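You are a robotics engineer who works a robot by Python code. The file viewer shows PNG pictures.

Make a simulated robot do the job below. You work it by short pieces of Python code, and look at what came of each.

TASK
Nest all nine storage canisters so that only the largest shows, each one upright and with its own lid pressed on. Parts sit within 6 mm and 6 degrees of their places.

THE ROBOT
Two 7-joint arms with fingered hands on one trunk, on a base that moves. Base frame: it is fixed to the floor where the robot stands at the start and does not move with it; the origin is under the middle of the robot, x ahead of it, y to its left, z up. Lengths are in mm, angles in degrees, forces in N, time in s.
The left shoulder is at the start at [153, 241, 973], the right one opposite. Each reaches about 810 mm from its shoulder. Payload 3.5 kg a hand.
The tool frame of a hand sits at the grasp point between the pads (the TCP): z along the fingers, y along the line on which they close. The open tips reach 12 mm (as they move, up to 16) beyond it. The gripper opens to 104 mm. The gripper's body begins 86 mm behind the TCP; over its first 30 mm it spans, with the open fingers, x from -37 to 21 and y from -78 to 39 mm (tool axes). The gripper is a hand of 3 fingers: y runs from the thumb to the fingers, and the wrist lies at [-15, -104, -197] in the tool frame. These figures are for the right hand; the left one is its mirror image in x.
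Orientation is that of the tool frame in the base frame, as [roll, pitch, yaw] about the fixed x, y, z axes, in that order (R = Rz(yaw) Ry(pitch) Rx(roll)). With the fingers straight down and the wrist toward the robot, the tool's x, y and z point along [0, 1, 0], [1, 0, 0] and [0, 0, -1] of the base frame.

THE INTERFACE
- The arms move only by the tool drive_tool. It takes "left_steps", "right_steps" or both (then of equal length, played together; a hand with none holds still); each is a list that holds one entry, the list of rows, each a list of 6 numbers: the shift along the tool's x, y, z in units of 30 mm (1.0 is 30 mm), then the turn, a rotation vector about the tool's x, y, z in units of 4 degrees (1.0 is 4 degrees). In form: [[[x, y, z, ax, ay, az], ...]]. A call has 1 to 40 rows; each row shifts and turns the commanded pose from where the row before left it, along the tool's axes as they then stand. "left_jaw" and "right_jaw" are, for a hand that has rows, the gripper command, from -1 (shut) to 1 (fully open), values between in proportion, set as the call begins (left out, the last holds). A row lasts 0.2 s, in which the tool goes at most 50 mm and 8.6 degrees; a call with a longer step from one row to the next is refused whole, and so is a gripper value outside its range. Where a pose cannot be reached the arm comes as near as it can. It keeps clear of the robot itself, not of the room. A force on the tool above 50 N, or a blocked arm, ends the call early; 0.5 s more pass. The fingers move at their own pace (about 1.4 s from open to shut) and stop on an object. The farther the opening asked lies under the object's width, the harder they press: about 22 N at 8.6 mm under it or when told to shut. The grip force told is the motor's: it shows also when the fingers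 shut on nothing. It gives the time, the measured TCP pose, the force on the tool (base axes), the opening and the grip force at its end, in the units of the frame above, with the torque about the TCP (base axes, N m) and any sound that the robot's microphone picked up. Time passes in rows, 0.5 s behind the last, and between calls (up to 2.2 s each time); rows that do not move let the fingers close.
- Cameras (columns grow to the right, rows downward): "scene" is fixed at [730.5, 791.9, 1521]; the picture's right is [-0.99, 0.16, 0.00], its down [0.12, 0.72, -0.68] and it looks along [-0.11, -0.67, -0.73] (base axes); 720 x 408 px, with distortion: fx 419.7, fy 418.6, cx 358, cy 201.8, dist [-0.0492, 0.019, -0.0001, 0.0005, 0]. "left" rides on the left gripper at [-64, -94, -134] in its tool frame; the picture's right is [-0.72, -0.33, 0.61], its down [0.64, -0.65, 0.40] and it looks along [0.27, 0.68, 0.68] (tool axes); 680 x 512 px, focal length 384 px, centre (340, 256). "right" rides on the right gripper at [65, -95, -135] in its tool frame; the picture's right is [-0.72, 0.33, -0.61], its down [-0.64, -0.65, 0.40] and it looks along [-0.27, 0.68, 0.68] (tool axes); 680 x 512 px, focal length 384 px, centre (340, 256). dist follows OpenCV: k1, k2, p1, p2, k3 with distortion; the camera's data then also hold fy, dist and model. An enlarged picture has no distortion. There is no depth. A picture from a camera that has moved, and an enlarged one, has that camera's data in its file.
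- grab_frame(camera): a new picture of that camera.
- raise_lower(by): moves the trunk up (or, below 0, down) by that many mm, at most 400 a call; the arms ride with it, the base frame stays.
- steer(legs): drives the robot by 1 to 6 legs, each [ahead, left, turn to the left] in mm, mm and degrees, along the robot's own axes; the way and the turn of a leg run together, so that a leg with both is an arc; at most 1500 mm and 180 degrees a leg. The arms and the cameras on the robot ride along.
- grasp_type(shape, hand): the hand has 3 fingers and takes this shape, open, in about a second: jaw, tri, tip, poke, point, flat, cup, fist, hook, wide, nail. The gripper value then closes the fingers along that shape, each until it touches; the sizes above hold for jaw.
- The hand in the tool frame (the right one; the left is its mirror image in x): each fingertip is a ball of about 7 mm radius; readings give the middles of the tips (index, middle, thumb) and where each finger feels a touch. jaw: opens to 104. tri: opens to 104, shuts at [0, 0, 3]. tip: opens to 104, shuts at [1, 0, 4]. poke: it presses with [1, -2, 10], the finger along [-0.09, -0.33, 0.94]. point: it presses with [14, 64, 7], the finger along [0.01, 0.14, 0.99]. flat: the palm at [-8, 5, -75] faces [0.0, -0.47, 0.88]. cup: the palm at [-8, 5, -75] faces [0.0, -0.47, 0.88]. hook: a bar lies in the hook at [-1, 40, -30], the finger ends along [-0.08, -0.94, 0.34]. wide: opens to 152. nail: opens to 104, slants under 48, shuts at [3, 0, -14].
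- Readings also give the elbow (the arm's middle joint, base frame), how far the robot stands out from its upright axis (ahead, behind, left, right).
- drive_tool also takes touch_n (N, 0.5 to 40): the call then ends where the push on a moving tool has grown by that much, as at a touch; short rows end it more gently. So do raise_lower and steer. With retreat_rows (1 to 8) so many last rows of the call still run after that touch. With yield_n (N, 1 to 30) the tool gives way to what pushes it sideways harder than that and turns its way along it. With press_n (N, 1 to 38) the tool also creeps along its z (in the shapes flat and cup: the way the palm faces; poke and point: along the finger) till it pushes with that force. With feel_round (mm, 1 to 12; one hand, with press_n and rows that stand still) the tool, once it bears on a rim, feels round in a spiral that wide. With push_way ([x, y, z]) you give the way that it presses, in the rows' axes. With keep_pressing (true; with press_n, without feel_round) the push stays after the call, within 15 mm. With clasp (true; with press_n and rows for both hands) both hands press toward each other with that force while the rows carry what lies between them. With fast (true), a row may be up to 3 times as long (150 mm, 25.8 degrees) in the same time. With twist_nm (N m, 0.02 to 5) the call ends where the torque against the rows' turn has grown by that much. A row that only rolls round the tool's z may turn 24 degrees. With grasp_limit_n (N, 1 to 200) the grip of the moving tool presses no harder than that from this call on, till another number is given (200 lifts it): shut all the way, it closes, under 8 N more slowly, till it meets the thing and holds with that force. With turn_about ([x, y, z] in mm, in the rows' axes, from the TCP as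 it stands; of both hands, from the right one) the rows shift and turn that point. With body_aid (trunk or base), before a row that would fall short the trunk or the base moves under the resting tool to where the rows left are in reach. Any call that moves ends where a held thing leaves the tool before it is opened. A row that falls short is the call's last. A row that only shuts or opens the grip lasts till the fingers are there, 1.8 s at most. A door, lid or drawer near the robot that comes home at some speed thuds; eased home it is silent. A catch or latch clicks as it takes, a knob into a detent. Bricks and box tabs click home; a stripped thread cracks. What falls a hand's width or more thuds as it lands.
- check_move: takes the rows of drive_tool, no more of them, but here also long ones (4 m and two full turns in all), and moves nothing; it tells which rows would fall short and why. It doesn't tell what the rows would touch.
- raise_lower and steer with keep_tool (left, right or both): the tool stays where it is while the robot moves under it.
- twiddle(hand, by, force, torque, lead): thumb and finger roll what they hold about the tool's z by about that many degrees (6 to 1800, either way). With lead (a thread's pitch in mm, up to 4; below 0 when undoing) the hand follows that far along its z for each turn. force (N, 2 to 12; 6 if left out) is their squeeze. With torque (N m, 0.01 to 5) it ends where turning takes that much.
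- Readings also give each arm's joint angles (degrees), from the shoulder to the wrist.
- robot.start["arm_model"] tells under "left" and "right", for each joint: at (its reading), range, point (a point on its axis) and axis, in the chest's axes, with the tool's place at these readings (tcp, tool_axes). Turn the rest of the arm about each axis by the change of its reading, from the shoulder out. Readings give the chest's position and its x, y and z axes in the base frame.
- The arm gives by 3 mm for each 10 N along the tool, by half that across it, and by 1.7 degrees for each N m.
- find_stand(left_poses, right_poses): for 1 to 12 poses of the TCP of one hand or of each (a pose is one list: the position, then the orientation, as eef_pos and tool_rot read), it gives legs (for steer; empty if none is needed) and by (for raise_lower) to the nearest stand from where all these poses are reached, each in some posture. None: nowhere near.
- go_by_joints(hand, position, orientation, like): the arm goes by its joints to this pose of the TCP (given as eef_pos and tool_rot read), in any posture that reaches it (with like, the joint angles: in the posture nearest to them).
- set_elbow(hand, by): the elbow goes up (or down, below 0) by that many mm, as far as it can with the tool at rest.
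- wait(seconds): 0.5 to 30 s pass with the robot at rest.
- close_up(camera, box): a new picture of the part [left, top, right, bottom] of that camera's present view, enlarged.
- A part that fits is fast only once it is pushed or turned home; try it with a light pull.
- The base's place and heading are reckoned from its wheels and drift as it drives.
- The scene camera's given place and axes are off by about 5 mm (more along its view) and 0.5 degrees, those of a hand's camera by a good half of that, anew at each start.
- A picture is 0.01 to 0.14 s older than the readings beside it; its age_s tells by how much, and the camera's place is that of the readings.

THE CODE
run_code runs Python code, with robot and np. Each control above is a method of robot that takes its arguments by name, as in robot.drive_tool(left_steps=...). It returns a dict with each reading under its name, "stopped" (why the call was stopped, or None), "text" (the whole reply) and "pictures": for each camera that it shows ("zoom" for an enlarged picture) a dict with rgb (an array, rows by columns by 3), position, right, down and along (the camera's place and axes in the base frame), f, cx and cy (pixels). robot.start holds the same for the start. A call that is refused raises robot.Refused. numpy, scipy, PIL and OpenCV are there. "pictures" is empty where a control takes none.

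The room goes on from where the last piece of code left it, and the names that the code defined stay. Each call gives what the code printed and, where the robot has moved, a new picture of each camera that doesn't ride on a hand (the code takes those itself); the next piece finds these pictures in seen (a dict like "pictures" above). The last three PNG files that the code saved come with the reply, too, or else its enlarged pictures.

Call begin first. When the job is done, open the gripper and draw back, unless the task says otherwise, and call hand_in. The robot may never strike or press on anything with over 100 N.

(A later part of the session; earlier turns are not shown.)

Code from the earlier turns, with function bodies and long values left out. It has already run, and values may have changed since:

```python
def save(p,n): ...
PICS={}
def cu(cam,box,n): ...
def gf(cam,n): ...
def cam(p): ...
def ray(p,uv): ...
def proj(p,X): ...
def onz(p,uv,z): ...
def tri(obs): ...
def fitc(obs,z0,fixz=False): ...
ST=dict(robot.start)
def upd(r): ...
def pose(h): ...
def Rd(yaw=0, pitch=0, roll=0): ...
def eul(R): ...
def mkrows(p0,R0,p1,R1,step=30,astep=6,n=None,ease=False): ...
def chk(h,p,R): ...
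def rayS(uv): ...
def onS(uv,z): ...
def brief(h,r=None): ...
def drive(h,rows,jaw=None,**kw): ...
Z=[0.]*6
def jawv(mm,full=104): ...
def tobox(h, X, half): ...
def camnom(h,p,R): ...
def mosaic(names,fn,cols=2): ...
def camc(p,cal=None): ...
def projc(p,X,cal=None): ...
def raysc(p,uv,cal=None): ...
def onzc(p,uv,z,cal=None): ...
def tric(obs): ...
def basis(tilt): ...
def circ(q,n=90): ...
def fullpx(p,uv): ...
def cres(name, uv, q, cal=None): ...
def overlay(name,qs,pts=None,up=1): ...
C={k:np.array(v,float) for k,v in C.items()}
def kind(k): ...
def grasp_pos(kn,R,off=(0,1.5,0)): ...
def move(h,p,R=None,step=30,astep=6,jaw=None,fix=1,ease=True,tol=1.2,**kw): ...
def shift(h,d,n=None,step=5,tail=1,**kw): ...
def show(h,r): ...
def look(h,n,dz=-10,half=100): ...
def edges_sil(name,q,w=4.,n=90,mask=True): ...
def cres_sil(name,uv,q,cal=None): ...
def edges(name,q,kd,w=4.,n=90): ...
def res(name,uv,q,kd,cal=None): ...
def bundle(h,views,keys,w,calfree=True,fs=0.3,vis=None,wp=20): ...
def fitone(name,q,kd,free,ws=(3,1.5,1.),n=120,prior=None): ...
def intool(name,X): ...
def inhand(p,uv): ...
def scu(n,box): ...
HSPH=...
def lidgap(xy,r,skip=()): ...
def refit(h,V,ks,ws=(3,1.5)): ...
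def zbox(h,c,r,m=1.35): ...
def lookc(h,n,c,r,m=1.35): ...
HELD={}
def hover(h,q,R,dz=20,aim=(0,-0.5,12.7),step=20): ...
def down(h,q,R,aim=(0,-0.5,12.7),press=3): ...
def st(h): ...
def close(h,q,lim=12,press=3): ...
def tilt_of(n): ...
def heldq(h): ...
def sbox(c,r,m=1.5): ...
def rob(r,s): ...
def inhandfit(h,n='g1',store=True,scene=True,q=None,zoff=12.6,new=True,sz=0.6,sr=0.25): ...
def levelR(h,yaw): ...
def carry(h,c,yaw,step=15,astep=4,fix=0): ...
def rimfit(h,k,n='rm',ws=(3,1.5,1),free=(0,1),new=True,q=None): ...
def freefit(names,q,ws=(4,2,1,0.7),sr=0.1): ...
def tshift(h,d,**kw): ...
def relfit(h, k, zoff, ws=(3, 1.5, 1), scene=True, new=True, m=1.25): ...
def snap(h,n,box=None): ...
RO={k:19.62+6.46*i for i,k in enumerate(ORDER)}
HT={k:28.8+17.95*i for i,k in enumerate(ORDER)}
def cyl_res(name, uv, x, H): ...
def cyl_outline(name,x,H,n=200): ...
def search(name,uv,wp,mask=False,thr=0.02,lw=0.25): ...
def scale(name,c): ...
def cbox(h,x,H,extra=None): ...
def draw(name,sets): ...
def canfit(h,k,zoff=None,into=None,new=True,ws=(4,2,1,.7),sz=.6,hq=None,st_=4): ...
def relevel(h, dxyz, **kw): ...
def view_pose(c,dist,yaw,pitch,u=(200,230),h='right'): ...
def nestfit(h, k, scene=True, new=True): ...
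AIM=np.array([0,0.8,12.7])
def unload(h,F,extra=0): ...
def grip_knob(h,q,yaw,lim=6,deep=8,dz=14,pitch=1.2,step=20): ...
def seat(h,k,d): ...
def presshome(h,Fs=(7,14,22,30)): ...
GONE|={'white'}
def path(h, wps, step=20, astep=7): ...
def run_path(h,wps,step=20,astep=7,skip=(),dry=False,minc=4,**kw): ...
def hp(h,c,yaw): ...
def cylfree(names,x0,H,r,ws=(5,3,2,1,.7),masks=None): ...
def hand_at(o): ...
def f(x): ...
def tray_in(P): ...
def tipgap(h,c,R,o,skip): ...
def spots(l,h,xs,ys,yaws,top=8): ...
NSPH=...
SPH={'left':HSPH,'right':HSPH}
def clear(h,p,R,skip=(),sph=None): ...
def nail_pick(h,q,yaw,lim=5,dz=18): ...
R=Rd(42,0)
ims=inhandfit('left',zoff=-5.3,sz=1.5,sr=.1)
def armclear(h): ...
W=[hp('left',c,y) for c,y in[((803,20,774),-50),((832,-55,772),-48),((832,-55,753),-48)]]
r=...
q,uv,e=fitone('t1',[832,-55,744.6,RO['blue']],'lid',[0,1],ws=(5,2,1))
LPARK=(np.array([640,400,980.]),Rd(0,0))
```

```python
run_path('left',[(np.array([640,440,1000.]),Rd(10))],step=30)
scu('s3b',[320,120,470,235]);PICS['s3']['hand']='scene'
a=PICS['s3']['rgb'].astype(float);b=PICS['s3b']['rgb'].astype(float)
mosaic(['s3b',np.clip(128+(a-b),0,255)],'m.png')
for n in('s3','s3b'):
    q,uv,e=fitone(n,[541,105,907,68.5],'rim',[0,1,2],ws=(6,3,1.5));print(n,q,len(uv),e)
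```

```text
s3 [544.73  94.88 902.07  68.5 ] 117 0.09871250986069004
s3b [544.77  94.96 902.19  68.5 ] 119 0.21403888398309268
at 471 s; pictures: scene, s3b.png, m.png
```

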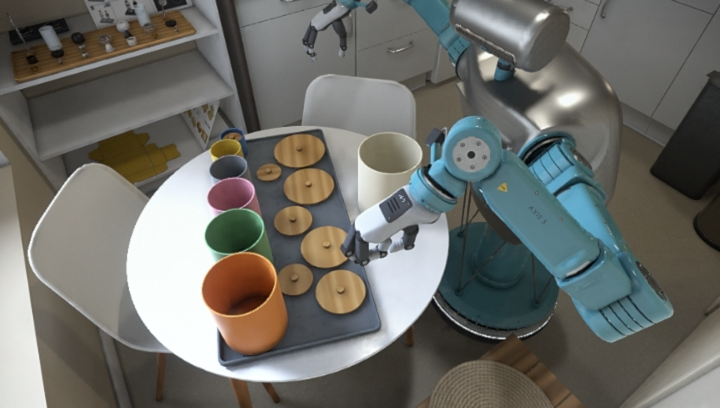

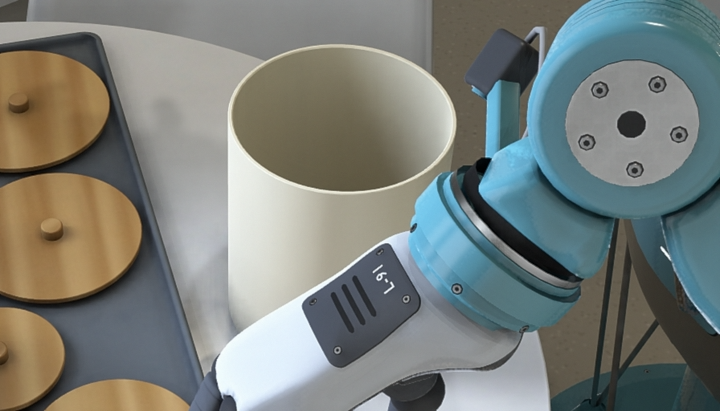

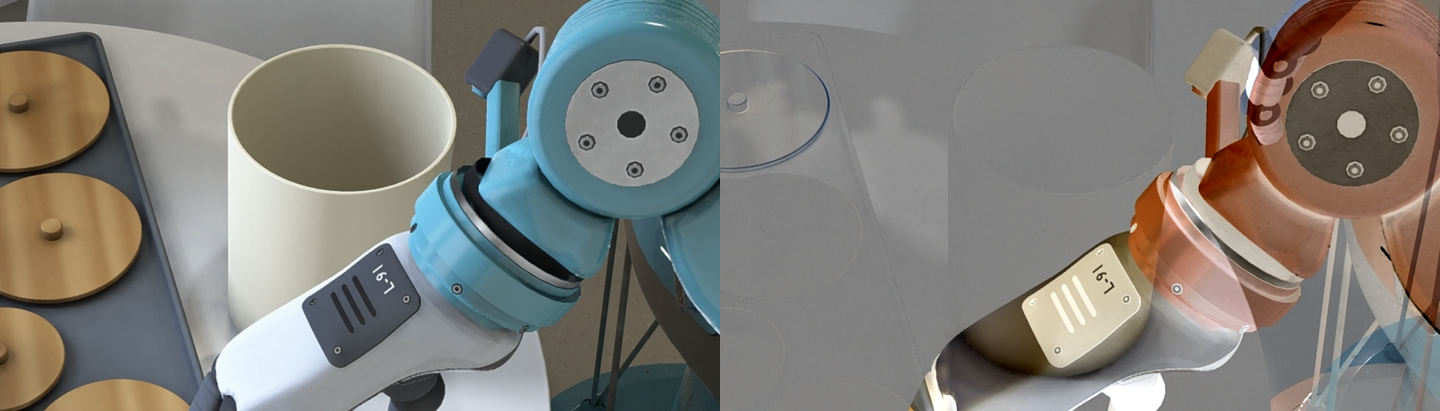

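```python
C['cream']=np.array([544,99,906,68.5])
def edge_down(h,q,yaw,gap=8,pitch=1.0,pre=None):
    o=2*q[3]+gap;SPH[h]=hand_at(o);R=Rd(yaw,pitch);aim=np.array([0,-0.6,3.5])
    q,i0=hover(h,q,R,dz=22,aim=aim,step=12)
    p0,R0=PICS['h0']['tool'];d=q[:3]-R0@aim-p0
    shift(h,[d[0],d[1],d[2]+12],step=4,tail=1)
    lookc(h,'h1',q,q[3],1.3);q1,uv,e=fitone('h1',q,'lid',[0,1],ws=(2,1));p0,R0=PICS['h1']['tool'];d=q1[:3]-R0@aim-p0;print('  second look',d,round(e,3))
    if np.linalg.norm(d[:2])>0.8:shift(h,[d[0]*.8,d[1]*.8,0],n=1,tail=0)
    r=shift(h,[0,0,d[2]+2],step=2,tail=0,touch_n=3);st(h)
    r=drive(h,[Z]*7,press_n=2.5);st(h)
    return q1
drive('right',[Z]*6,jawv(2*RO['blue']+8));print(ST['right_fingertips']);SPH['right']=hand_at(73)
R=Rd(-58,1)
run_path('right',[(np.array([790,-110,900.]),Rd(-35,1)),(C['LG'][:3]+[0,0,110],R),(C['LG'][:3]+[0,0,40],R)],step=25)
q=edge_down('right',C['LG'],-58);armclear('right')
lookc('right','t1',q,q[3],1.4);scu('s1',sbox(q,q[3]+10));q1,ims=freefit(['t1','s1'],np.r_[q,0,0],ws=(2,1,.7));print(intool('t1',q1))
```

```text
[[8.7, 44.1, 4.8], [-8.5, 42.7, 4.1], [0.0, -43.9, 2.8]]
rows 19 {'yellow': 17.6} every row is in reach
seen [834.26 -54.45 744.6   32.54] 52 0.023 shift [ 1.58 -0.86]
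  second look [  0.47   0.57 -12.04] 0.028
  [833.9 -55.8 751.5] [179.2   0.   32.1] F [-1.7, -0.2, -0.5] mF [-0.17, -0.19, -0.09] T [0.03, 0.02, 0.0] open 75.2 gf 0.0 stop None
    right_fingertips: [[8.7, 44.1, 4.8], [-8.5, 42.7, 4.1], [0.0, -43.9, 2.8]]
  [832.2 -56.2 748.8] [179.1   0.2  32. ] F [-0.1, -0.2, 2.4] mF [-0.07, -0.09, 1.93] T [0.11, 0.1, -0.01] open 74.4 gf 0.1 stop None
    right_fingertips: [[8.7, 44.1, 4.8], [-8.5, 42.7, 4.1], [0.0, -43.9, 2.8]] | right_touch: [-, -, [2.9, -48.9, 11.0]]
  forearm axis to cream 145.0 elbow [ 569.6 -164.2  996.1]
fit [833.63 -55.15 743.88  32.54  -0.02  -0.05] [99, 99] [np.float64(0.023), np.float64(0.086)] [ 0.04  0.27 -0.3  -0.04 -0.27  0.3 ]
[1.01 0.35 3.83]
at 483 s; pictures: scene, h1.png, t1.png, s1.png
```

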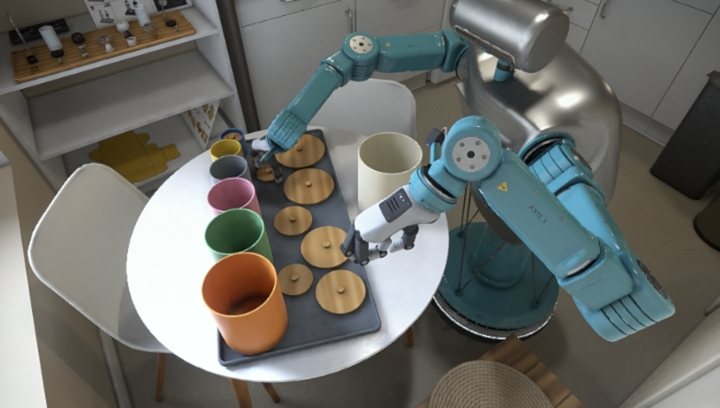

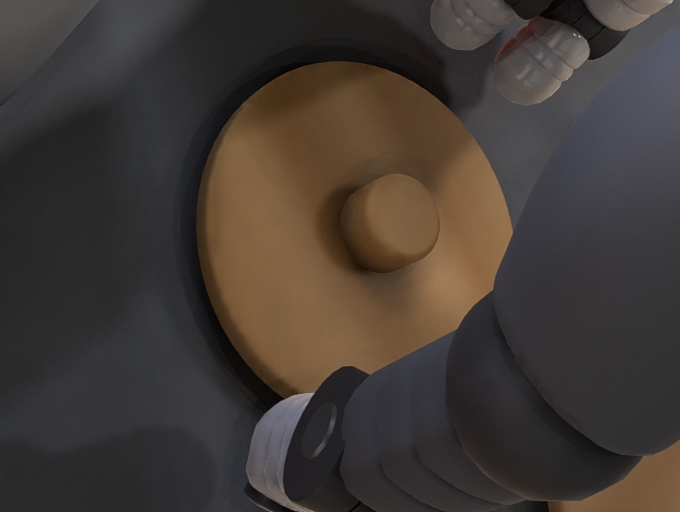

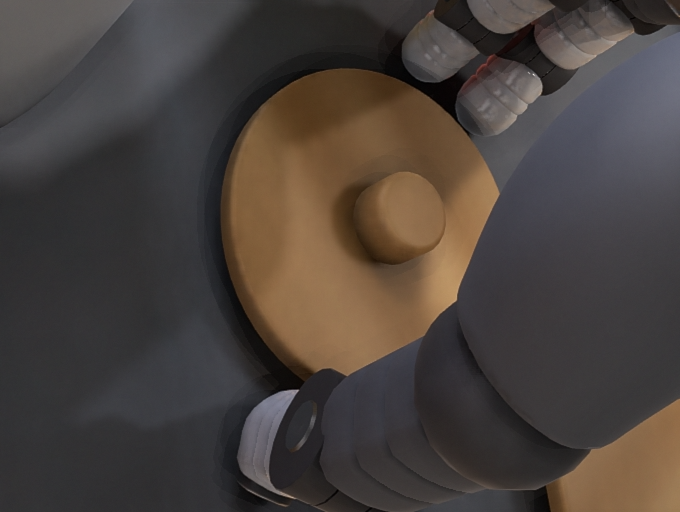

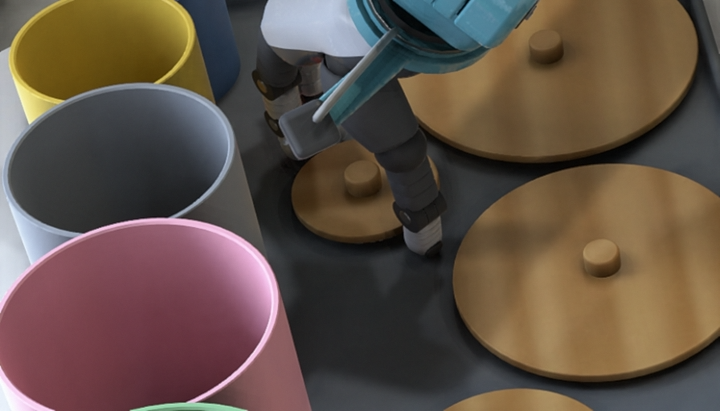

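```python
def edge_close(h,q,lim=6):
    r=drive(h,[Z]*10,-1,grasp_limit_n=lim,press_n=1);st(h)
    p,R=pose(h);HELD[h]=dict(off=np.array([0,-1.,3.8]),n=R.T@[0,0,1.],r=q[3])
    shift(h,[0,0,9],step=2,tail=2);st(h)
    return inhandfit(h,zoff=3.8,sz=1.5,sr=.1)
ims=edge_close('right',q)
upd(robot.wait(seconds=5));st('right')
ims=inhandfit('right',zoff=3.8,sz=1.5,sr=.1);mosaic(ims,'m.png')
```

```text
[832.  -56.5 749.2] [179.    0.2  32. ] F [-0.4, 0.2, 1.1] mF [-0.09, -0.13, 1.08] T [0.02, 0.0, 0.01] open 59.9 gf 5.8 stop None
    right_fingertips: [[7.5, 36.4, 3.5], [-9.2, 34.9, 3.2], [-0.3, -40.0, 2.9]] | right_touch: [[6.5, 30.8, 4.1], [-7.3, 30.0, 3.4], [-0.5, -34.6, 4.5]]
  [832.  -53.9 757. ] [178.9   0.3  32. ] F [-0.5, 0.6, -1.2] mF [-0.13, -0.72, -0.32] T [0.02, -0.04, -0.01] open 58.3 gf 5.6 stop None
    right_fingertips: [[8.7, 35.8, 3.8], [-9.2, 34.9, 3.2], [-0.3, -39.9, 2.0]] | right_touch: [[7.1, 31.1, 4.0], [-7.4, 30.5, 3.6], [-1.0, -34.5, 3.4]]
held [832.51 -52.76 754.14  32.55   0.02  -0.02] [92, 100] 0.029 off [ 1.62 -1.8   3.11] sc [ 0.04 -0.51  0.6 ]
  [832.  -53.9 756.9] [178.8   0.2  31.9] F [-0.3, 0.3, -0.3] mF [0.03, -0.07, -0.07] T [0.01, 0.04, -0.03] open 58.7 gf 5.6 stop None
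    right_fingertips: [[7.7, 36.9, 4.3], [-8.8, 35.6, 3.1], [0.2, -39.4, 3.2]] | right_touch: [[6.8, 30.9, 4.1], [-6.7, 29.5, 3.8], [-0.6, -34.0, 2.8]]
held [832.72 -52.43 753.87  32.55  -0.8    0.28] [89, 101] 0.019 off [ 1.98 -2.    3.31] sc [ 0.01 -0.47  0.56]
at 492 s; pictures: scene, g1.png, g1s.png, m.png
```

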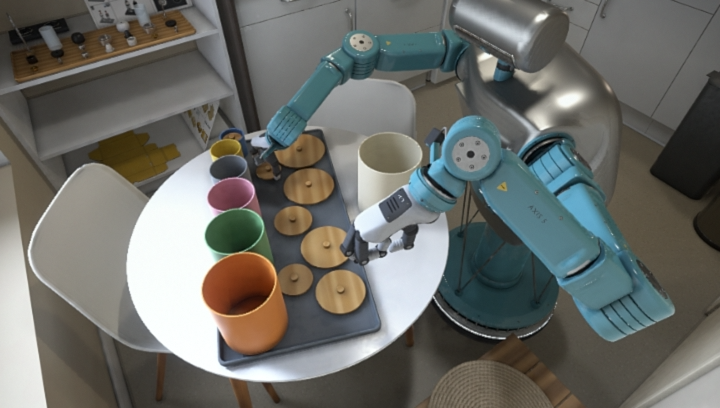

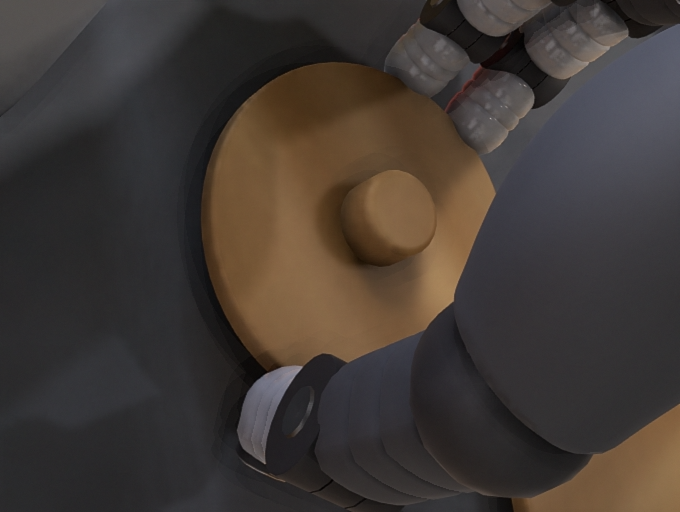

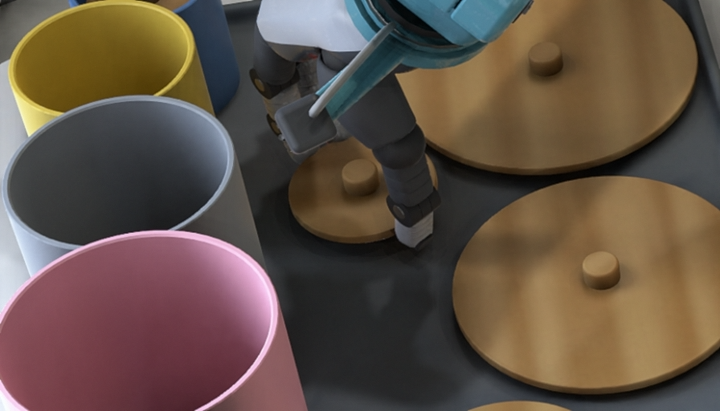

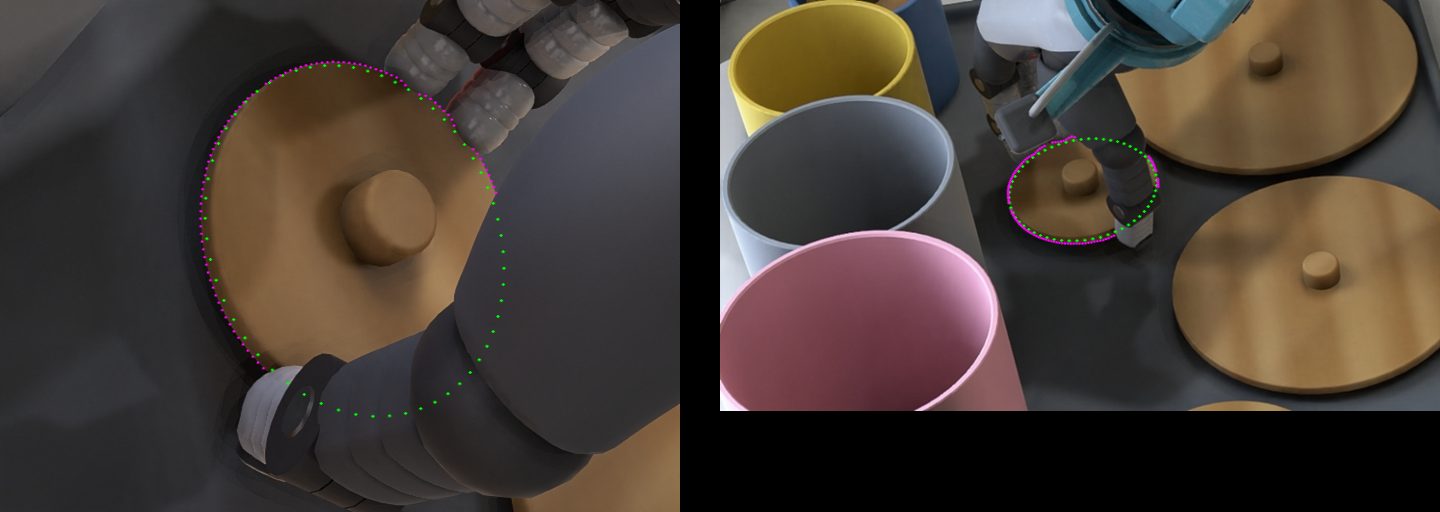

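```python
GONE|={'LG'};SPH['right']=hand_at(62)
W=[hp('right',c,y) for c,y in[((828,-60,800),-55),((835,-115,835),-30),((*C['blue'][:2],835),-8),((*C['blue'][:2],824),-8)]]
run_path('right',W,step=18,astep=6,skip=['blue']);drive('right',[Z]);st('right')
d,ims=relfit('right','blue',3.4);mosaic(ims,'m.png')
```

```text
rows 16 {'yellow': 19.2, 'pink': 18.3} every row is in reach
  [ 926.9 -159.7  826.3] [179.4  -0.6  81.9] F [-0.7, 0.5, 0.4] mF [0.1, -0.15, -0.64] T [0.0, -0.02, 0.0] open 58.9 gf 5.7 stop None
    right_fingertips: [[9.8, 35.9, 3.5], [-8.8, 35.6, 3.1], [0.2, -39.4, 3.2]] | right_touch: [[6.8, 30.6, 3.4], [-8.0, 30.3, 4.4], [-0.5, -34.3, 3.8]]
lid-rim [ 0.92 -1.14 20.62] tilt [-0.42  0.15] rim vs map [ 0.5   1.18 -0.07] off [ 1.82 -2.16  3.42] [(95, 50), (141, 41)] sc [-0.74  0.18 -0.45]
at 497 s; pictures: scene, ra.png, rs.png, m.png
```

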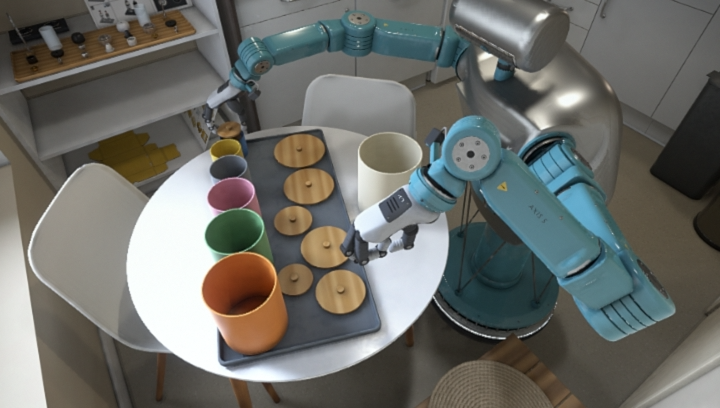

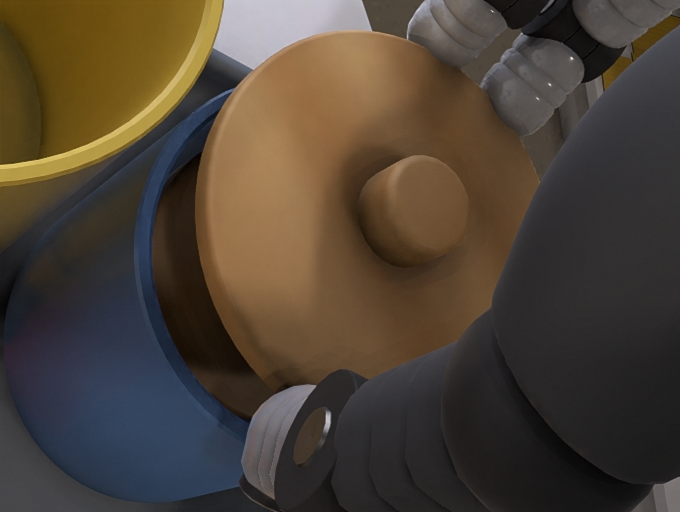

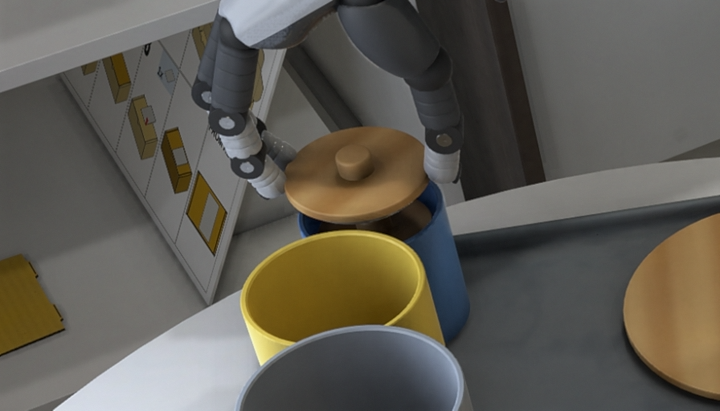

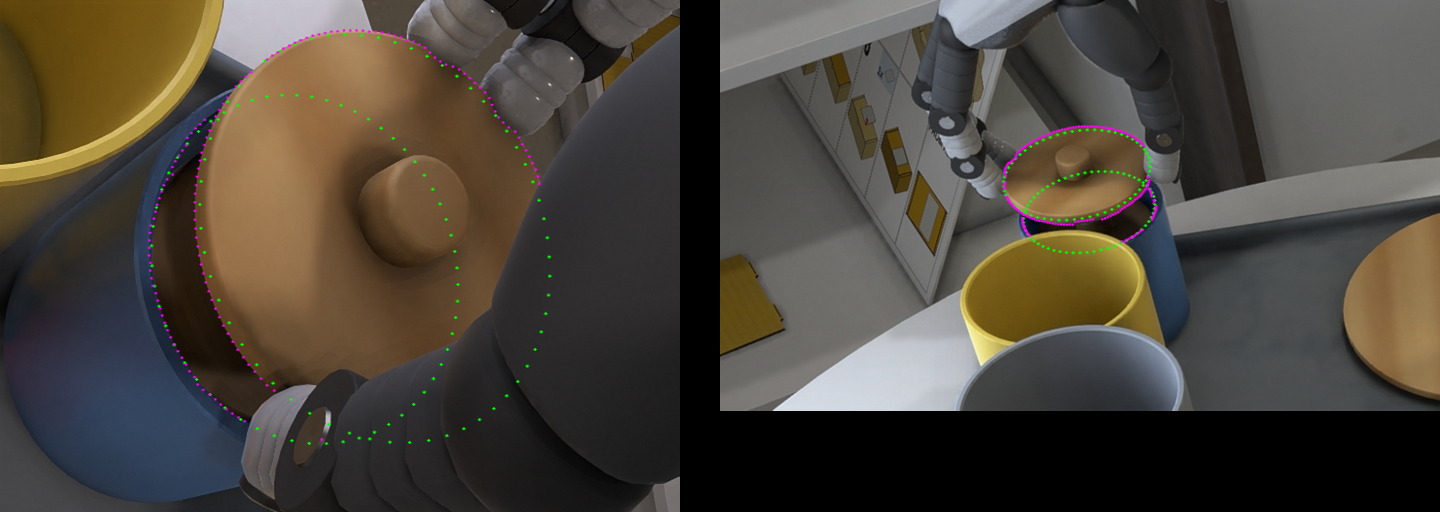

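```python
seat('right','blue',d)
```

```text
[ 925.4 -159.4  808.6] [179.6  -1.   82. ] F [0.0, -0.4, 0.8] mF [0.1, -0.15, -0.64] T [0.0, 0.03, -0.01] open 59.3 gf 5.9 stop stopped in row 7 (right hand): the force on the tool changed by as much as was asked; the commanded pose now lies on the row's line, as far along as the tool got
    right_fingertips: [[8.7, 35.8, 4.1], [-9.1, 33.8, 2.8], [1.2, -39.8, 3.3]] | right_touch: [[6.6, 31.1, 3.8], [-7.4, 28.6, 2.6], [-0.3, -34.4, 3.1]] | stopped in row 7 (right hand): the force on the tool changed by as much as was asked; the commanded pose now lies on the row's line, as far along as the tool got
  [ 926.1 -160.7  807.6] [179.5  -1.   82. ] F [0.6, 0.2, 3.3] mF [0.29, -0.02, 2.31] T [0.01, 0.03, -0.07] open 59.6 gf 6.2 stop None
    right_fingertips: [[9.3, 36.3, 4.4], [-9.1, 33.8, 2.8], [-0.9, -40.2, 2.8]] | right_touch: [[7.1, 31.3, 4.2], [-8.6, 30.3, 3.9], [-1.3, -33.9, 3.0]]
lid above rim [ 0.16 -0.31  1.44]
at 501 s; pictures: scene, t1.png, s1.png
```

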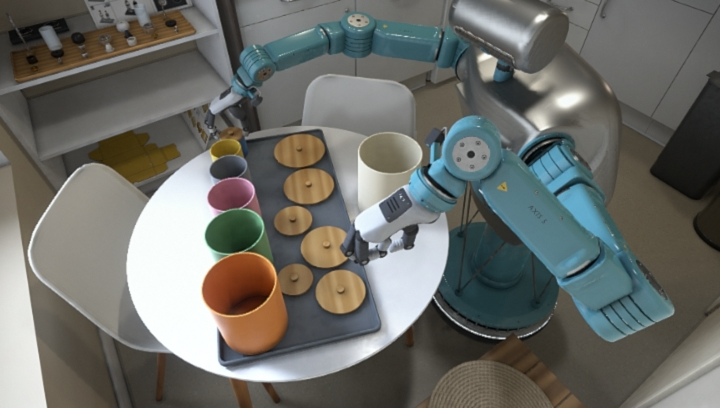

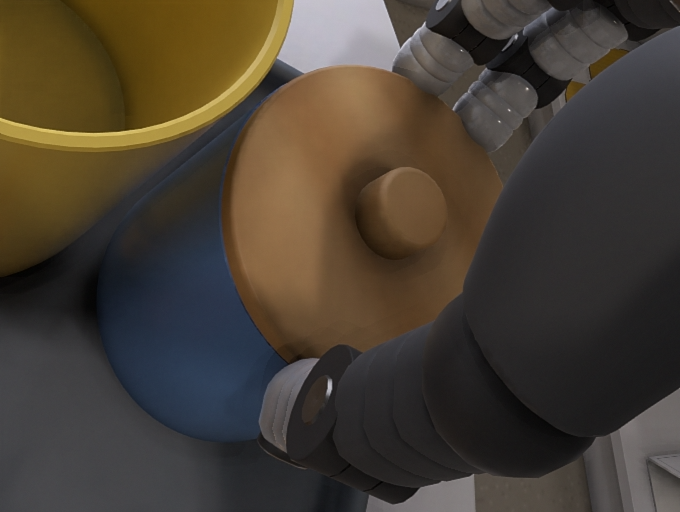

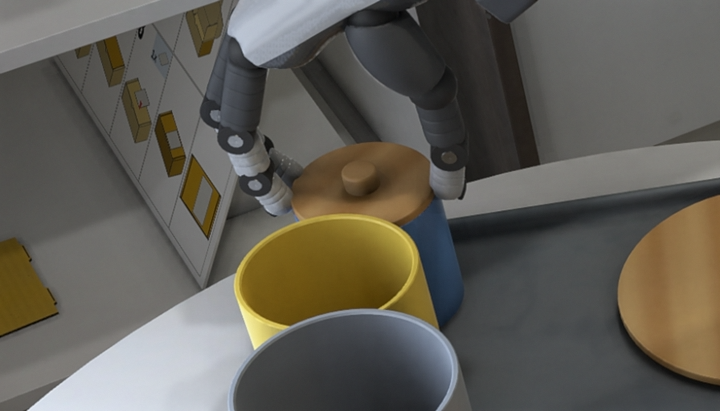

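```python
def press_lid(h,k,yaw,test=True,Fs=(8,15,22,30)):
    q=np.array([*C[k][:2],C[k][2]+2.1,RO[k]])
    drive(h,[Z]*6,jawv(22));SPH[h]=HSPH
    R=Rd(yaw,1.2);q,i0=hover(h,q,R,dz=12,aim=AIM,step=8)
    p0,R0=PICS['h0']['tool'];d=q[:3]-R0@AIM-p0
    shift(h,[d[0],d[1],d[2]+8],step=4,tail=0);shift(h,[0,0,-7],step=2,tail=0,touch_n=3)
    r=drive(h,[Z]*6,press_n=1.5);st(h);heard='heard' in r['text']
    r=drive(h,[Z]*9,-1,grasp_limit_n=6,press_n=1);st(h)
    F,ok=presshome(h,Fs);print('pressed',F,ok)
    C[k][:2]=q[:2]
    unload(h,F*0.75)
    if test:
        for i in range(6):
            r=shift(h,[0,0,1.5],n=1,tail=4);print('   pull',ST[h+'_eef_pos'][2],ST.get(h+'_mean force'),ST[h+'_opening'],r['stopped'])
            if ST[h+'_mean force'][2]<-0.75 or r['stopped']:break
    return ok
r=drive('right',[Z]*6,jawv(74));st('right');HELD.pop('right',None)
r=shift('right',[0,0,26],step=7,tail=0)
if r['stopped']:shift('right',[0,0,26],step=7,tail=0)
press_lid('right','blue',-8)
lookc('right','t1',C['blue'],36,1.4);scu('s1',sbox(C['blue'],30))
```

```text
[ 926.  -160.9  806.1] [179.6  -1.   82. ] F [-0.2, 0.2, 0.5] mF [-0.2, -0.3, 0.81] T [0.01, 0.0, 0.0] open 73.4 gf 0.0 stop None
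    right_fingertips: [[8.7, 44.7, 3.5], [-8.9, 44.3, 3.0], [0.0, -45.1, 2.7]] | heard: snap
seen [ 924.21 -157.7   804.86   32.54] 65 0.05 shift [0.11 0.53]
  [ 924.4 -157.3  819.8] [178.6   0.   81.9] F [-1.4, -1.2, 3.5] mF [0.04, -0.13, 1.43] T [0.02, 0.07, -0.01] open 19.7 gf 0.1 stop None
    right_fingertips: [[8.5, 18.3, 3.7], [-9.0, 18.0, 3.2], [0.0, -19.4, 3.7]] | right_touch: [-, -, [3.9, -22.9, 13.0]]
  [ 922.8 -157.3  818.6] [178.6   0.   82. ] F [0.3, -0.1, 1.3] mF [-0.18, 0.01, 1.16] T [0.0, 0.01, 0.02] open 7.0 gf 5.8 stop None
    right_fingertips: [[8.0, 11.3, 4.0], [-8.7, 11.6, 5.0], [-0.1, -10.6, 2.8]] | right_touch: [[3.7, 6.5, 5.4], [-5.1, 8.3, 5.3], [1.5, -7.4, 6.6]]
  [ 923.8 -154.9  818.3] [178.6  -0.1  82.1] F [0.2, -0.3, 9.2] mF [-0.39, -0.15, 6.59] T [0.06, 0.12, 0.02] open 8.7 gf 6.1 stop None
    right_fingertips: [[8.8, 10.0, 3.1], [-8.7, 11.6, 5.0], [-0.1, -10.6, 2.8]] | right_touch: [[4.8, 7.4, 4.6], [-6.2, 8.2, 3.5], [2.3, -11.5, 9.1]]
  [ 923.7 -154.9  818. ] [178.4  -0.3  82.2] F [-0.3, -0.7, 14.9] mF [-1.2, -0.35, 13.51] T [0.02, 0.22, 0.03] open 9.0 gf 6.2 stop None
    right_fingertips: [[8.8, 10.0, 3.1], [-8.7, 11.6, 5.0], [-0.1, -10.6, 2.8]] | right_touch: [[5.3, 7.2, 4.7], [-5.8, 7.7, 3.6], [3.2, -11.4, 9.4]]
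  [ 924.1 -154.8  818. ] [178.3  -0.5  82.1] F [-3.5, 0.3, 22.2] mF [-3.44, -0.4, 20.7] T [0.09, 0.32, 0.04] open 9.3 gf 5.7 stop None
    right_fingertips: [[8.8, 10.0, 3.1], [-8.7, 11.6, 5.0], [0.3, -11.1, 1.9]] | right_touch: [[5.2, 6.7, 4.0], [-6.5, 7.7, 4.0], [3.2, -12.6, 9.8]]
  [ 923.8 -154.6  817.8] [178.3  -0.5  82.1] F [-4.6, -1.3, 30.5] mF [-4.36, -1.11, 27.98] T [0.14, 0.44, 0.04] open 9.7 gf 6.3 stop None
    right_fingertips: [[8.8, 10.0, 3.1], [-8.7, 11.6, 5.0], [0.3, -11.1, 1.9]] | right_touch: [[4.6, 6.0, 3.8], [-6.2, 9.2, 3.8], [2.9, -12.8, 9.9]]
pressed 30 False
   pull 818.4 [-1.9, 0.35, 6.73] 9.6 None
   pull 818.4 [-1.87, 0.28, 5.29] 9.5 None
   pull 818.3 [-0.84, 1.27, 2.45] 9.4 None
   pull 818.4 [0.16, 0.37, 1.62] 9.3 None
   pull 819.7 [0.14, 0.28, 0.37] 9.3 None
   pull 820.3 [0.1, 0.23, -0.84] 5.8 None
at 529 s; pictures: scene, h0.png, t1.png, s1.png
```

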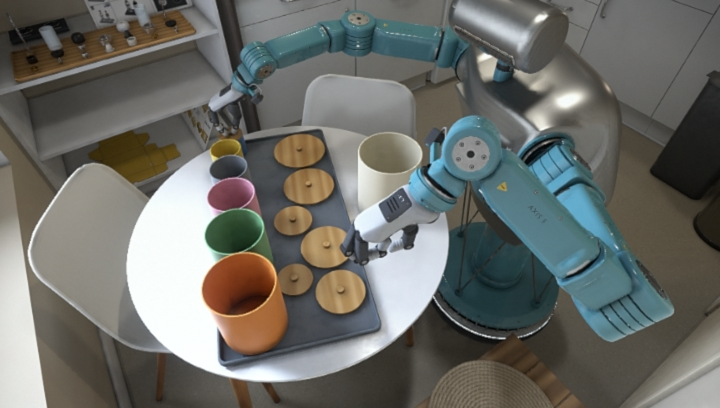

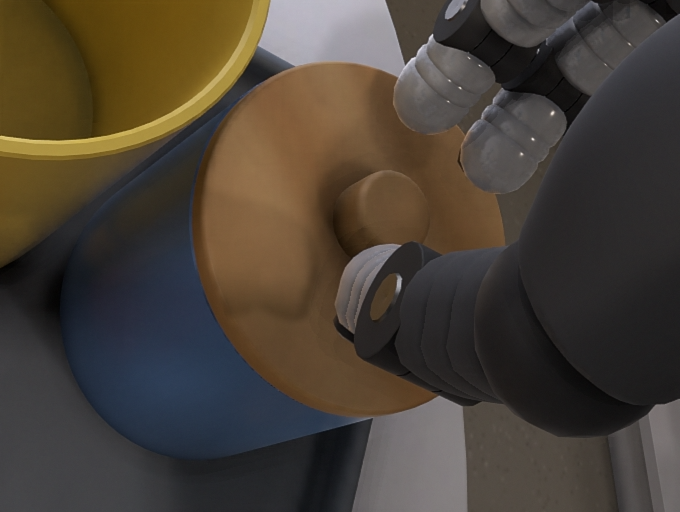

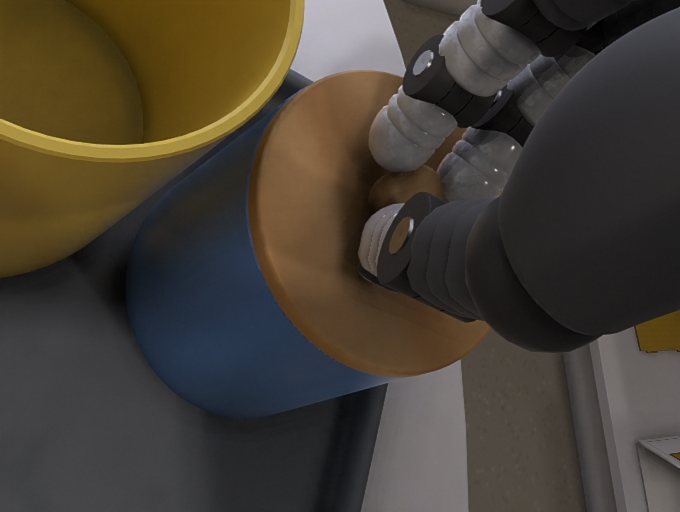

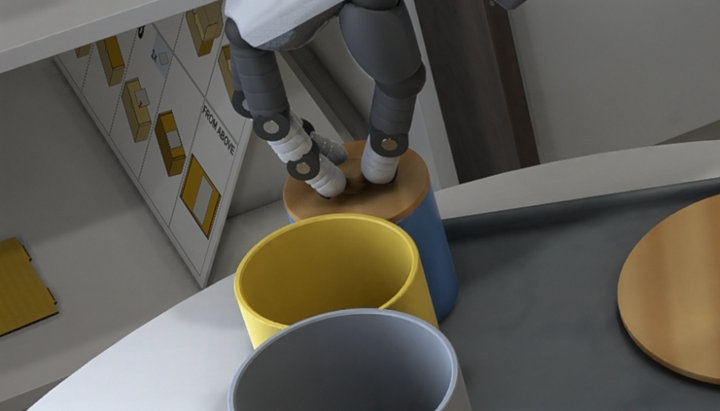

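```python
def let_knob(h):
    shift(h,[0,0,-1.5],n=1,tail=0);r=drive(h,[Z]*6,jawv(24));st(h)
    r=shift(h,[0,0,20],step=5,tail=0)
    if r['stopped']:shift(h,[0,0,20],step=5,tail=0)
def side_grip(h,k,yaw,lim,depth=5.5,gap=9,full=104,tipz=3.5,pitch=1.0,y0=-0.8):
    q=np.array([*C[k][:2],C[k][2]+2.1,RO[k]]);o=2*RO[k]+gap
    drive(h,[Z]*7,jawv(o,full));print(ST[h+'_fingertips']);SPH[h]=hand_at(o)
    R=Rd(yaw,pitch);aim=np.array([0,y0,tipz-depth])
    print('clear',clear(h,q[:3]-R@aim,R,[k]))
    q,i0=hover(h,q,R,dz=depth+18,aim=aim,step=8);C[k][:2]=q[:2]
    p0,R0=PICS['h0']['tool'];d=q[:3]-R0@aim-p0
    shift(h,[d[0],d[1],-6],step=3,tail=0)
    r=shift(h,[0,0,d[2]+6],step=3,tail=1,touch_n=3);st(h)
    if r['stopped']:return None
    lookc(h,'h1',q,q[3],1.3);q1,uv,e=fitone('h1',q,'lid',[0,1],ws=(2,1));print('  in tool',intool('h1',q1),round(e,3))
    r=drive(h,[Z]*10,-1,grasp_limit_n=lim);st(h)
    p,R=pose(h);HELD[h]=dict(off=intool('h1',q1),n=R.T@[0,0,1.],r=RO[k]);return q1
let_knob('right')
q=side_grip('right','blue',-8,10)
if q is not None:
    shift('right',[0,-1,10],step=2,tail=4);st('right')
    d,ims=canfit('right','blue',sz=1.5);mosaic(ims,'m.png')
```

```text
[ 925.5 -157.2  818.9] [178.6   0.   82.1] F [-0.2, -0.3, 0.4] mF [0.21, -0.12, 0.34] T [0.0, 0.02, -0.03] open 25.1 gf 0.0 stop None
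    right_fingertips: [[8.9, 19.4, 3.4], [-8.4, 18.6, 4.1], [-0.3, -20.3, 2.5]]
[[7.8, 43.4, 4.3], [-8.0, 43.8, 4.1], [0.0, -44.8, 2.5]]
clear {}
seen [ 927.53 -159.47  804.86   32.54] 54 0.051 shift [ 3.32 -1.77]
  [ 928.7 -158.4  802.1] [179.1   0.   82. ] F [1.1, 0.1, 0.3] mF [-0.06, 0.18, -0.18] T [-0.01, 0.02, -0.02] open 74.2 gf 0.0 stop None
    right_fingertips: [[7.8, 43.4, 4.3], [-8.0, 43.8, 4.1], [0.0, -44.8, 2.5]]
  in tool [-1.01 -2.24 -3.29] 0.06
  [ 928.7 -158.5  802.1] [179.1   0.   82. ] F [-0.1, 0.1, 0.5] mF [0.04, 0.12, 0.01] T [0.04, 0.0, 0.01] open 59.3 gf 10.6 stop None
    right_fingertips: [[7.6, 37.6, 4.6], [-7.5, 36.3, 3.5], [0.1, -38.6, 2.9]] | right_touch: [[8.4, 31.9, 4.1], [-8.6, 32.5, 3.3], [-1.7, -33.7, 3.8]]
  [ 928.9 -161.1  812. ] [179.1   0.   82. ] F [0.7, 0.2, -1.3] mF [-0.28, -0.05, -1.16] T [-0.01, 0.0, 0.0] open 59.4 gf 10.1 stop None
    right_fingertips: [[7.6, 37.6, 4.6], [-7.5, 36.3, 3.5], [0.1, -38.6, 2.9]] | right_touch: [[7.6, 32.4, 3.4], [-8.7, 31.9, 3.4], [-0.4, -33.2, 3.6]]
can [ 928.18 -161.48  814.27   32.54   -0.57   -0.63] H -1.0 off [-0.78 -0.69 -2.3 ] bot [ 928.92 -162.15  747.58] [(101, 0, 0.03), (132, 0, 0.28)] sc [-0.35  0.07 -0.09]
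at 543 s; pictures: scene, ca.png, cs.png, m.png
```

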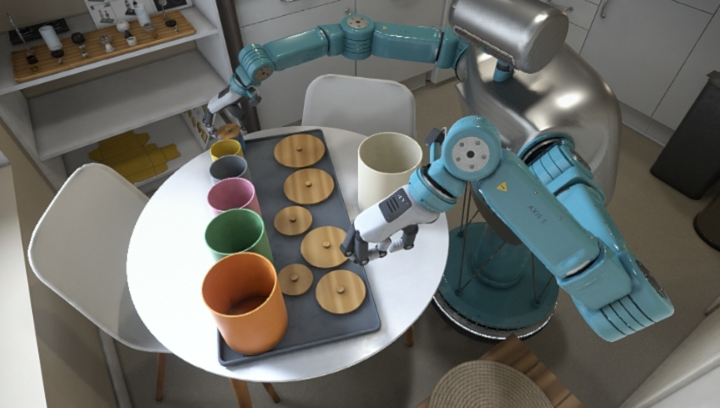

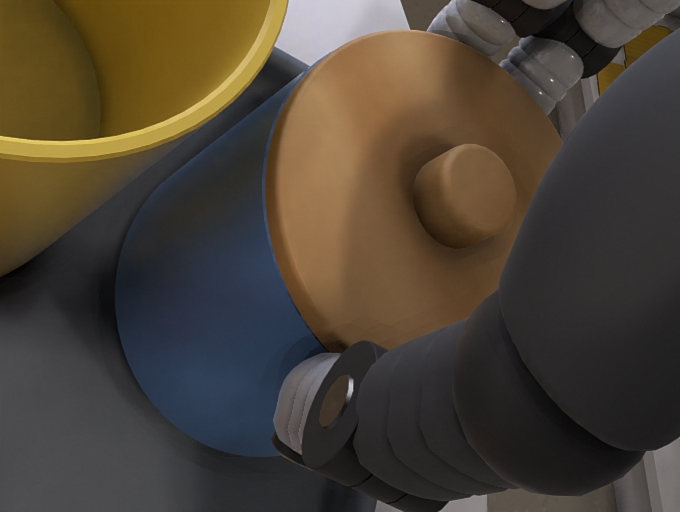

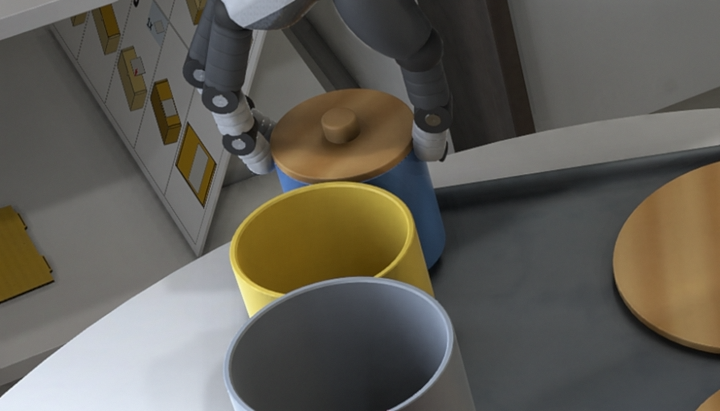

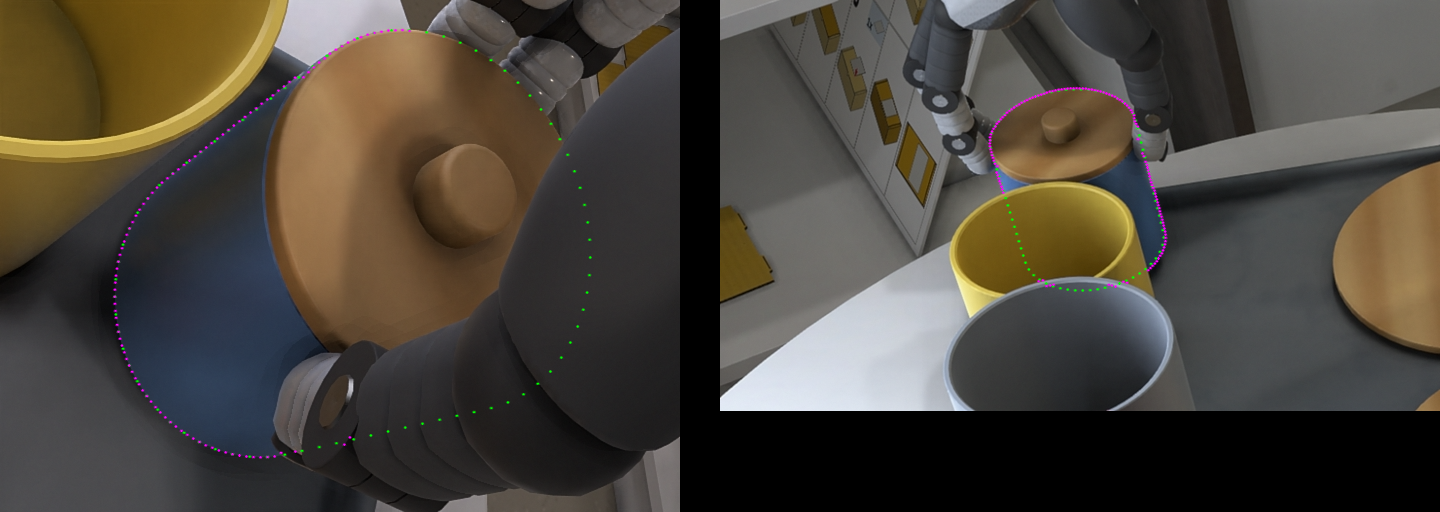

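```python
def over(h,k,into,yaw,via=(),step=16):
    GONE.add(k);q=heldq(h);zb=C[into][2]+15+HT[k]+2
    p,R=pose(h);y0=np.degrees(np.arctan2(R[1,1],R[0,1]))
    W=[hp(h,[q[0],q[1]-2,zb+3],y0)]+[hp(h,[v[0],v[1],zb+3],v[2]) for v in via]+[hp(h,[*C[into][:2],zb],yaw)]
    run_path(h,W,step=step,astep=4);drive(h,[Z]*2);st(h)
    return canfit(h,k,into=into,sz=.8)
SPH['right']=hand_at(62)
d,ims=over('right','blue','yellow',-2);mosaic(ims,'m.png')
```

```text
[934.1 -80.8 899.9] [179.8  -0.3  87.9] F [-0.7, 0.6, -0.9] mF [0.22, 0.24, -1.06] T [-0.01, 0.04, -0.02] open 58.8 gf 9.6 stop None
    right_fingertips: [[7.6, 37.6, 4.6], [-8.0, 37.5, 5.4], [0.1, -38.6, 2.9]] | right_touch: [[8.2, 31.7, 3.9], [-7.3, 32.3, 3.1], [-0.5, -32.5, 3.5]]
can [934.05 -82.67 902.92  32.54   1.76   0.28] H 0.9 off [-1.27 -0.14 -2.31] bot [933.73 -80.62 836.25] [(101, 60, 0.1), (188, 63, 0.14)] sc [-1.29  0.34 -0.49]
  bottom-rim [-0.62  0.94 15.51] top-rim [-0.3  -1.11] rim vs map [0.73 0.9  0.05]
at 547 s; pictures: scene, ca.png, cs.png, m.png
```

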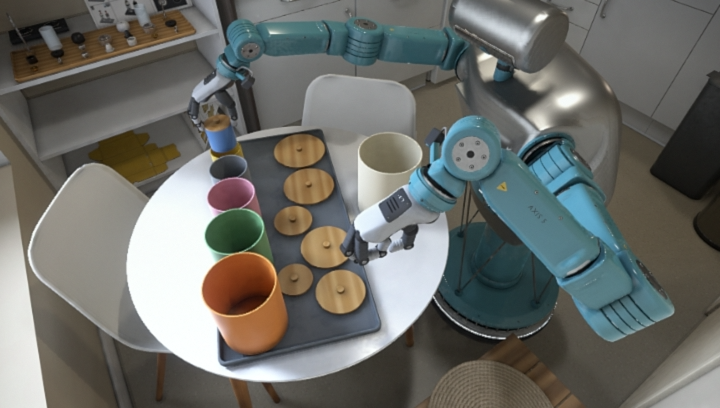

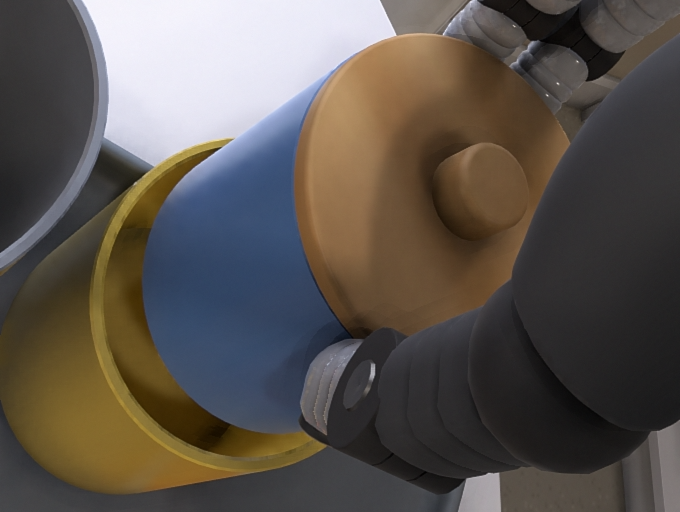

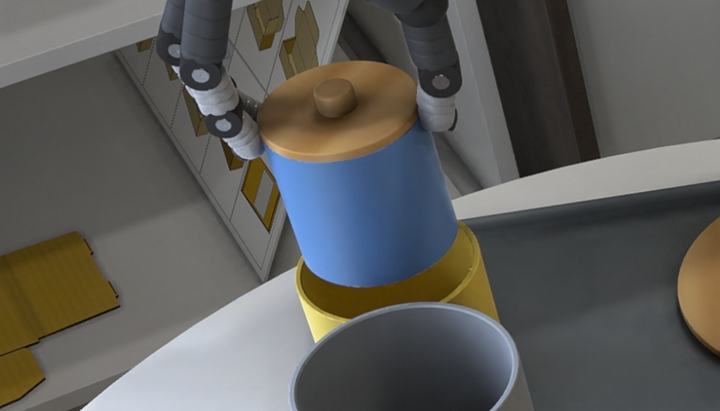

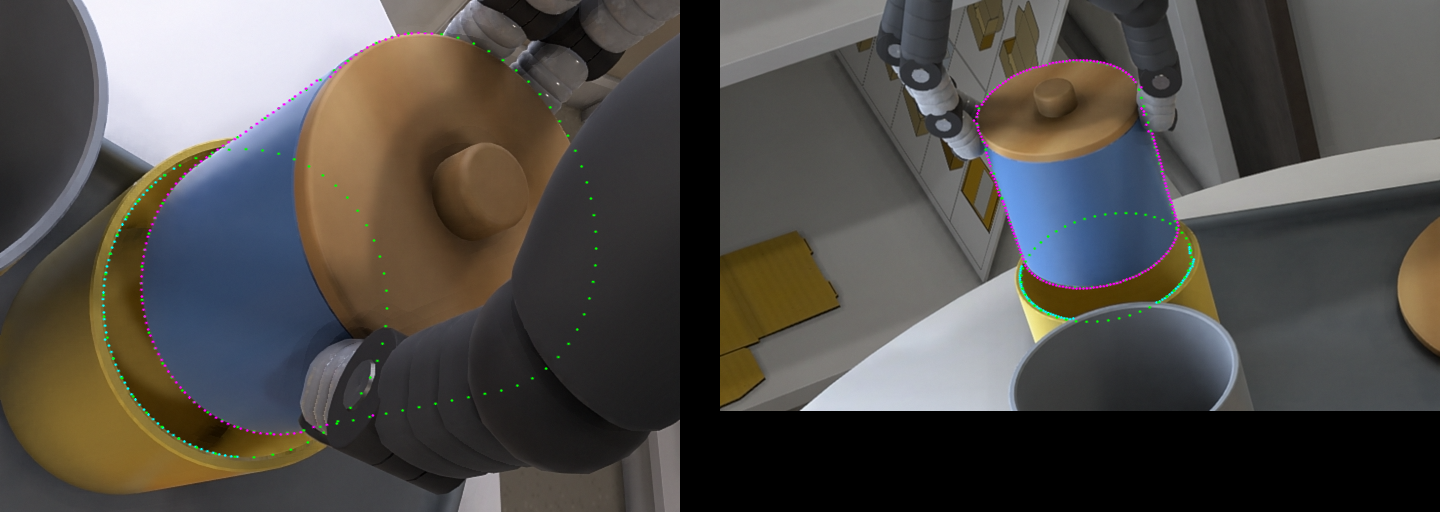

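```python
def insert(h,k,into,d,bias=(0,0),tipz=3.5):
    for it in range(3):
        q=heldq(h);a=basis(q[4:6])[:,2];top=d[:2]+a[:2]*(HT[k]+2)
        relevel(h,[bias[0]-top[0],bias[1]-top[1],-(d[2]-7)],tail=2)
        d,ims=canfit(h,k,into=into,sz=.5,ws=(2.5,1.5,.8))
        if np.linalg.norm(d[:2]-np.array(bias))<1.3 and np.linalg.norm(heldq(h)[4:6])<1.3:break
    else:
        mosaic(ims,'m.png');print('not lined up');return False
    q=heldq(h);p,R=pose(h);zt=C[into][2]+7.5+tipz
    dz=zt-p[2]
    r=shift(h,[0,0,dz+6],step=4,touch_n=2.5,tail=0)
    if not r['stopped']:r=shift(h,[0,0,-10],step=2,touch_n=2,tail=0)
    st(h);print('lid over outer rim',heldq(h)[2]-C[into][2])
    lookc(h,'t1',C[into],RO[into]+3,1.4);scu('s1',sbox(C[into],RO[into]));mosaic(ims,'m.png');return True
insert('right','blue','yellow',d,bias=(0,-0.8))
```

```text
can [934.35 -81.62 894.4   32.54   0.51   0.01] H 0.5 off [-1.2  -0.34 -2.43] bot [934.34 -81.03 827.7 ] [(102, 68, 0.08), (189, 75, 0.18)] sc [-0.8   0.26 -0.21]
  bottom-rim [1.09 0.59 6.88] top-rim [ 1.1  -0.01] rim vs map [-0.36  0.85  0.13]
can [933.51 -82.42 895.15  32.54  -0.23   0.09] H 0.8 off [-1.22 -0.34 -2.48] bot [933.4  -82.69 828.45] [(102, 71, 0.07), (188, 62, 0.14)] sc [-0.29  0.38 -0.2 ]
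  bottom-rim [ 0.25 -1.46  7.7 ] top-rim [ 0.36 -1.19] rim vs map [-0.47  1.22  0.07]
  [933.5 -83.1 832.8] [179.6   1.7  87.9] F [-0.2, -0.3, 1.3] mF [0.18, -0.13, -0.88] T [-0.01, -0.06, -0.01] open 58.6 gf 10.5 stop stopped in row 5 (right hand): the force on the tool changed by as much as was asked; the commanded pose now lies on the row's line, as far along as the tool got
    right_fingertips: [[7.6, 37.6, 4.6], [-8.1, 37.3, 4.1], [-0.9, -37.9, 2.2]] | right_touch: [[6.4, 32.3, 3.3], [-8.3, 33.2, 5.7], [-0.4, -33.0, 3.6]] | stopped in row 5 (right hand): the force on the tool changed by as much as was asked; the commanded pose now lies on the row's line, as far along as the tool got
lid over outer rim 14.62335118464091
at 554 s; pictures: scene, t1.png, s1.png, m.png
```

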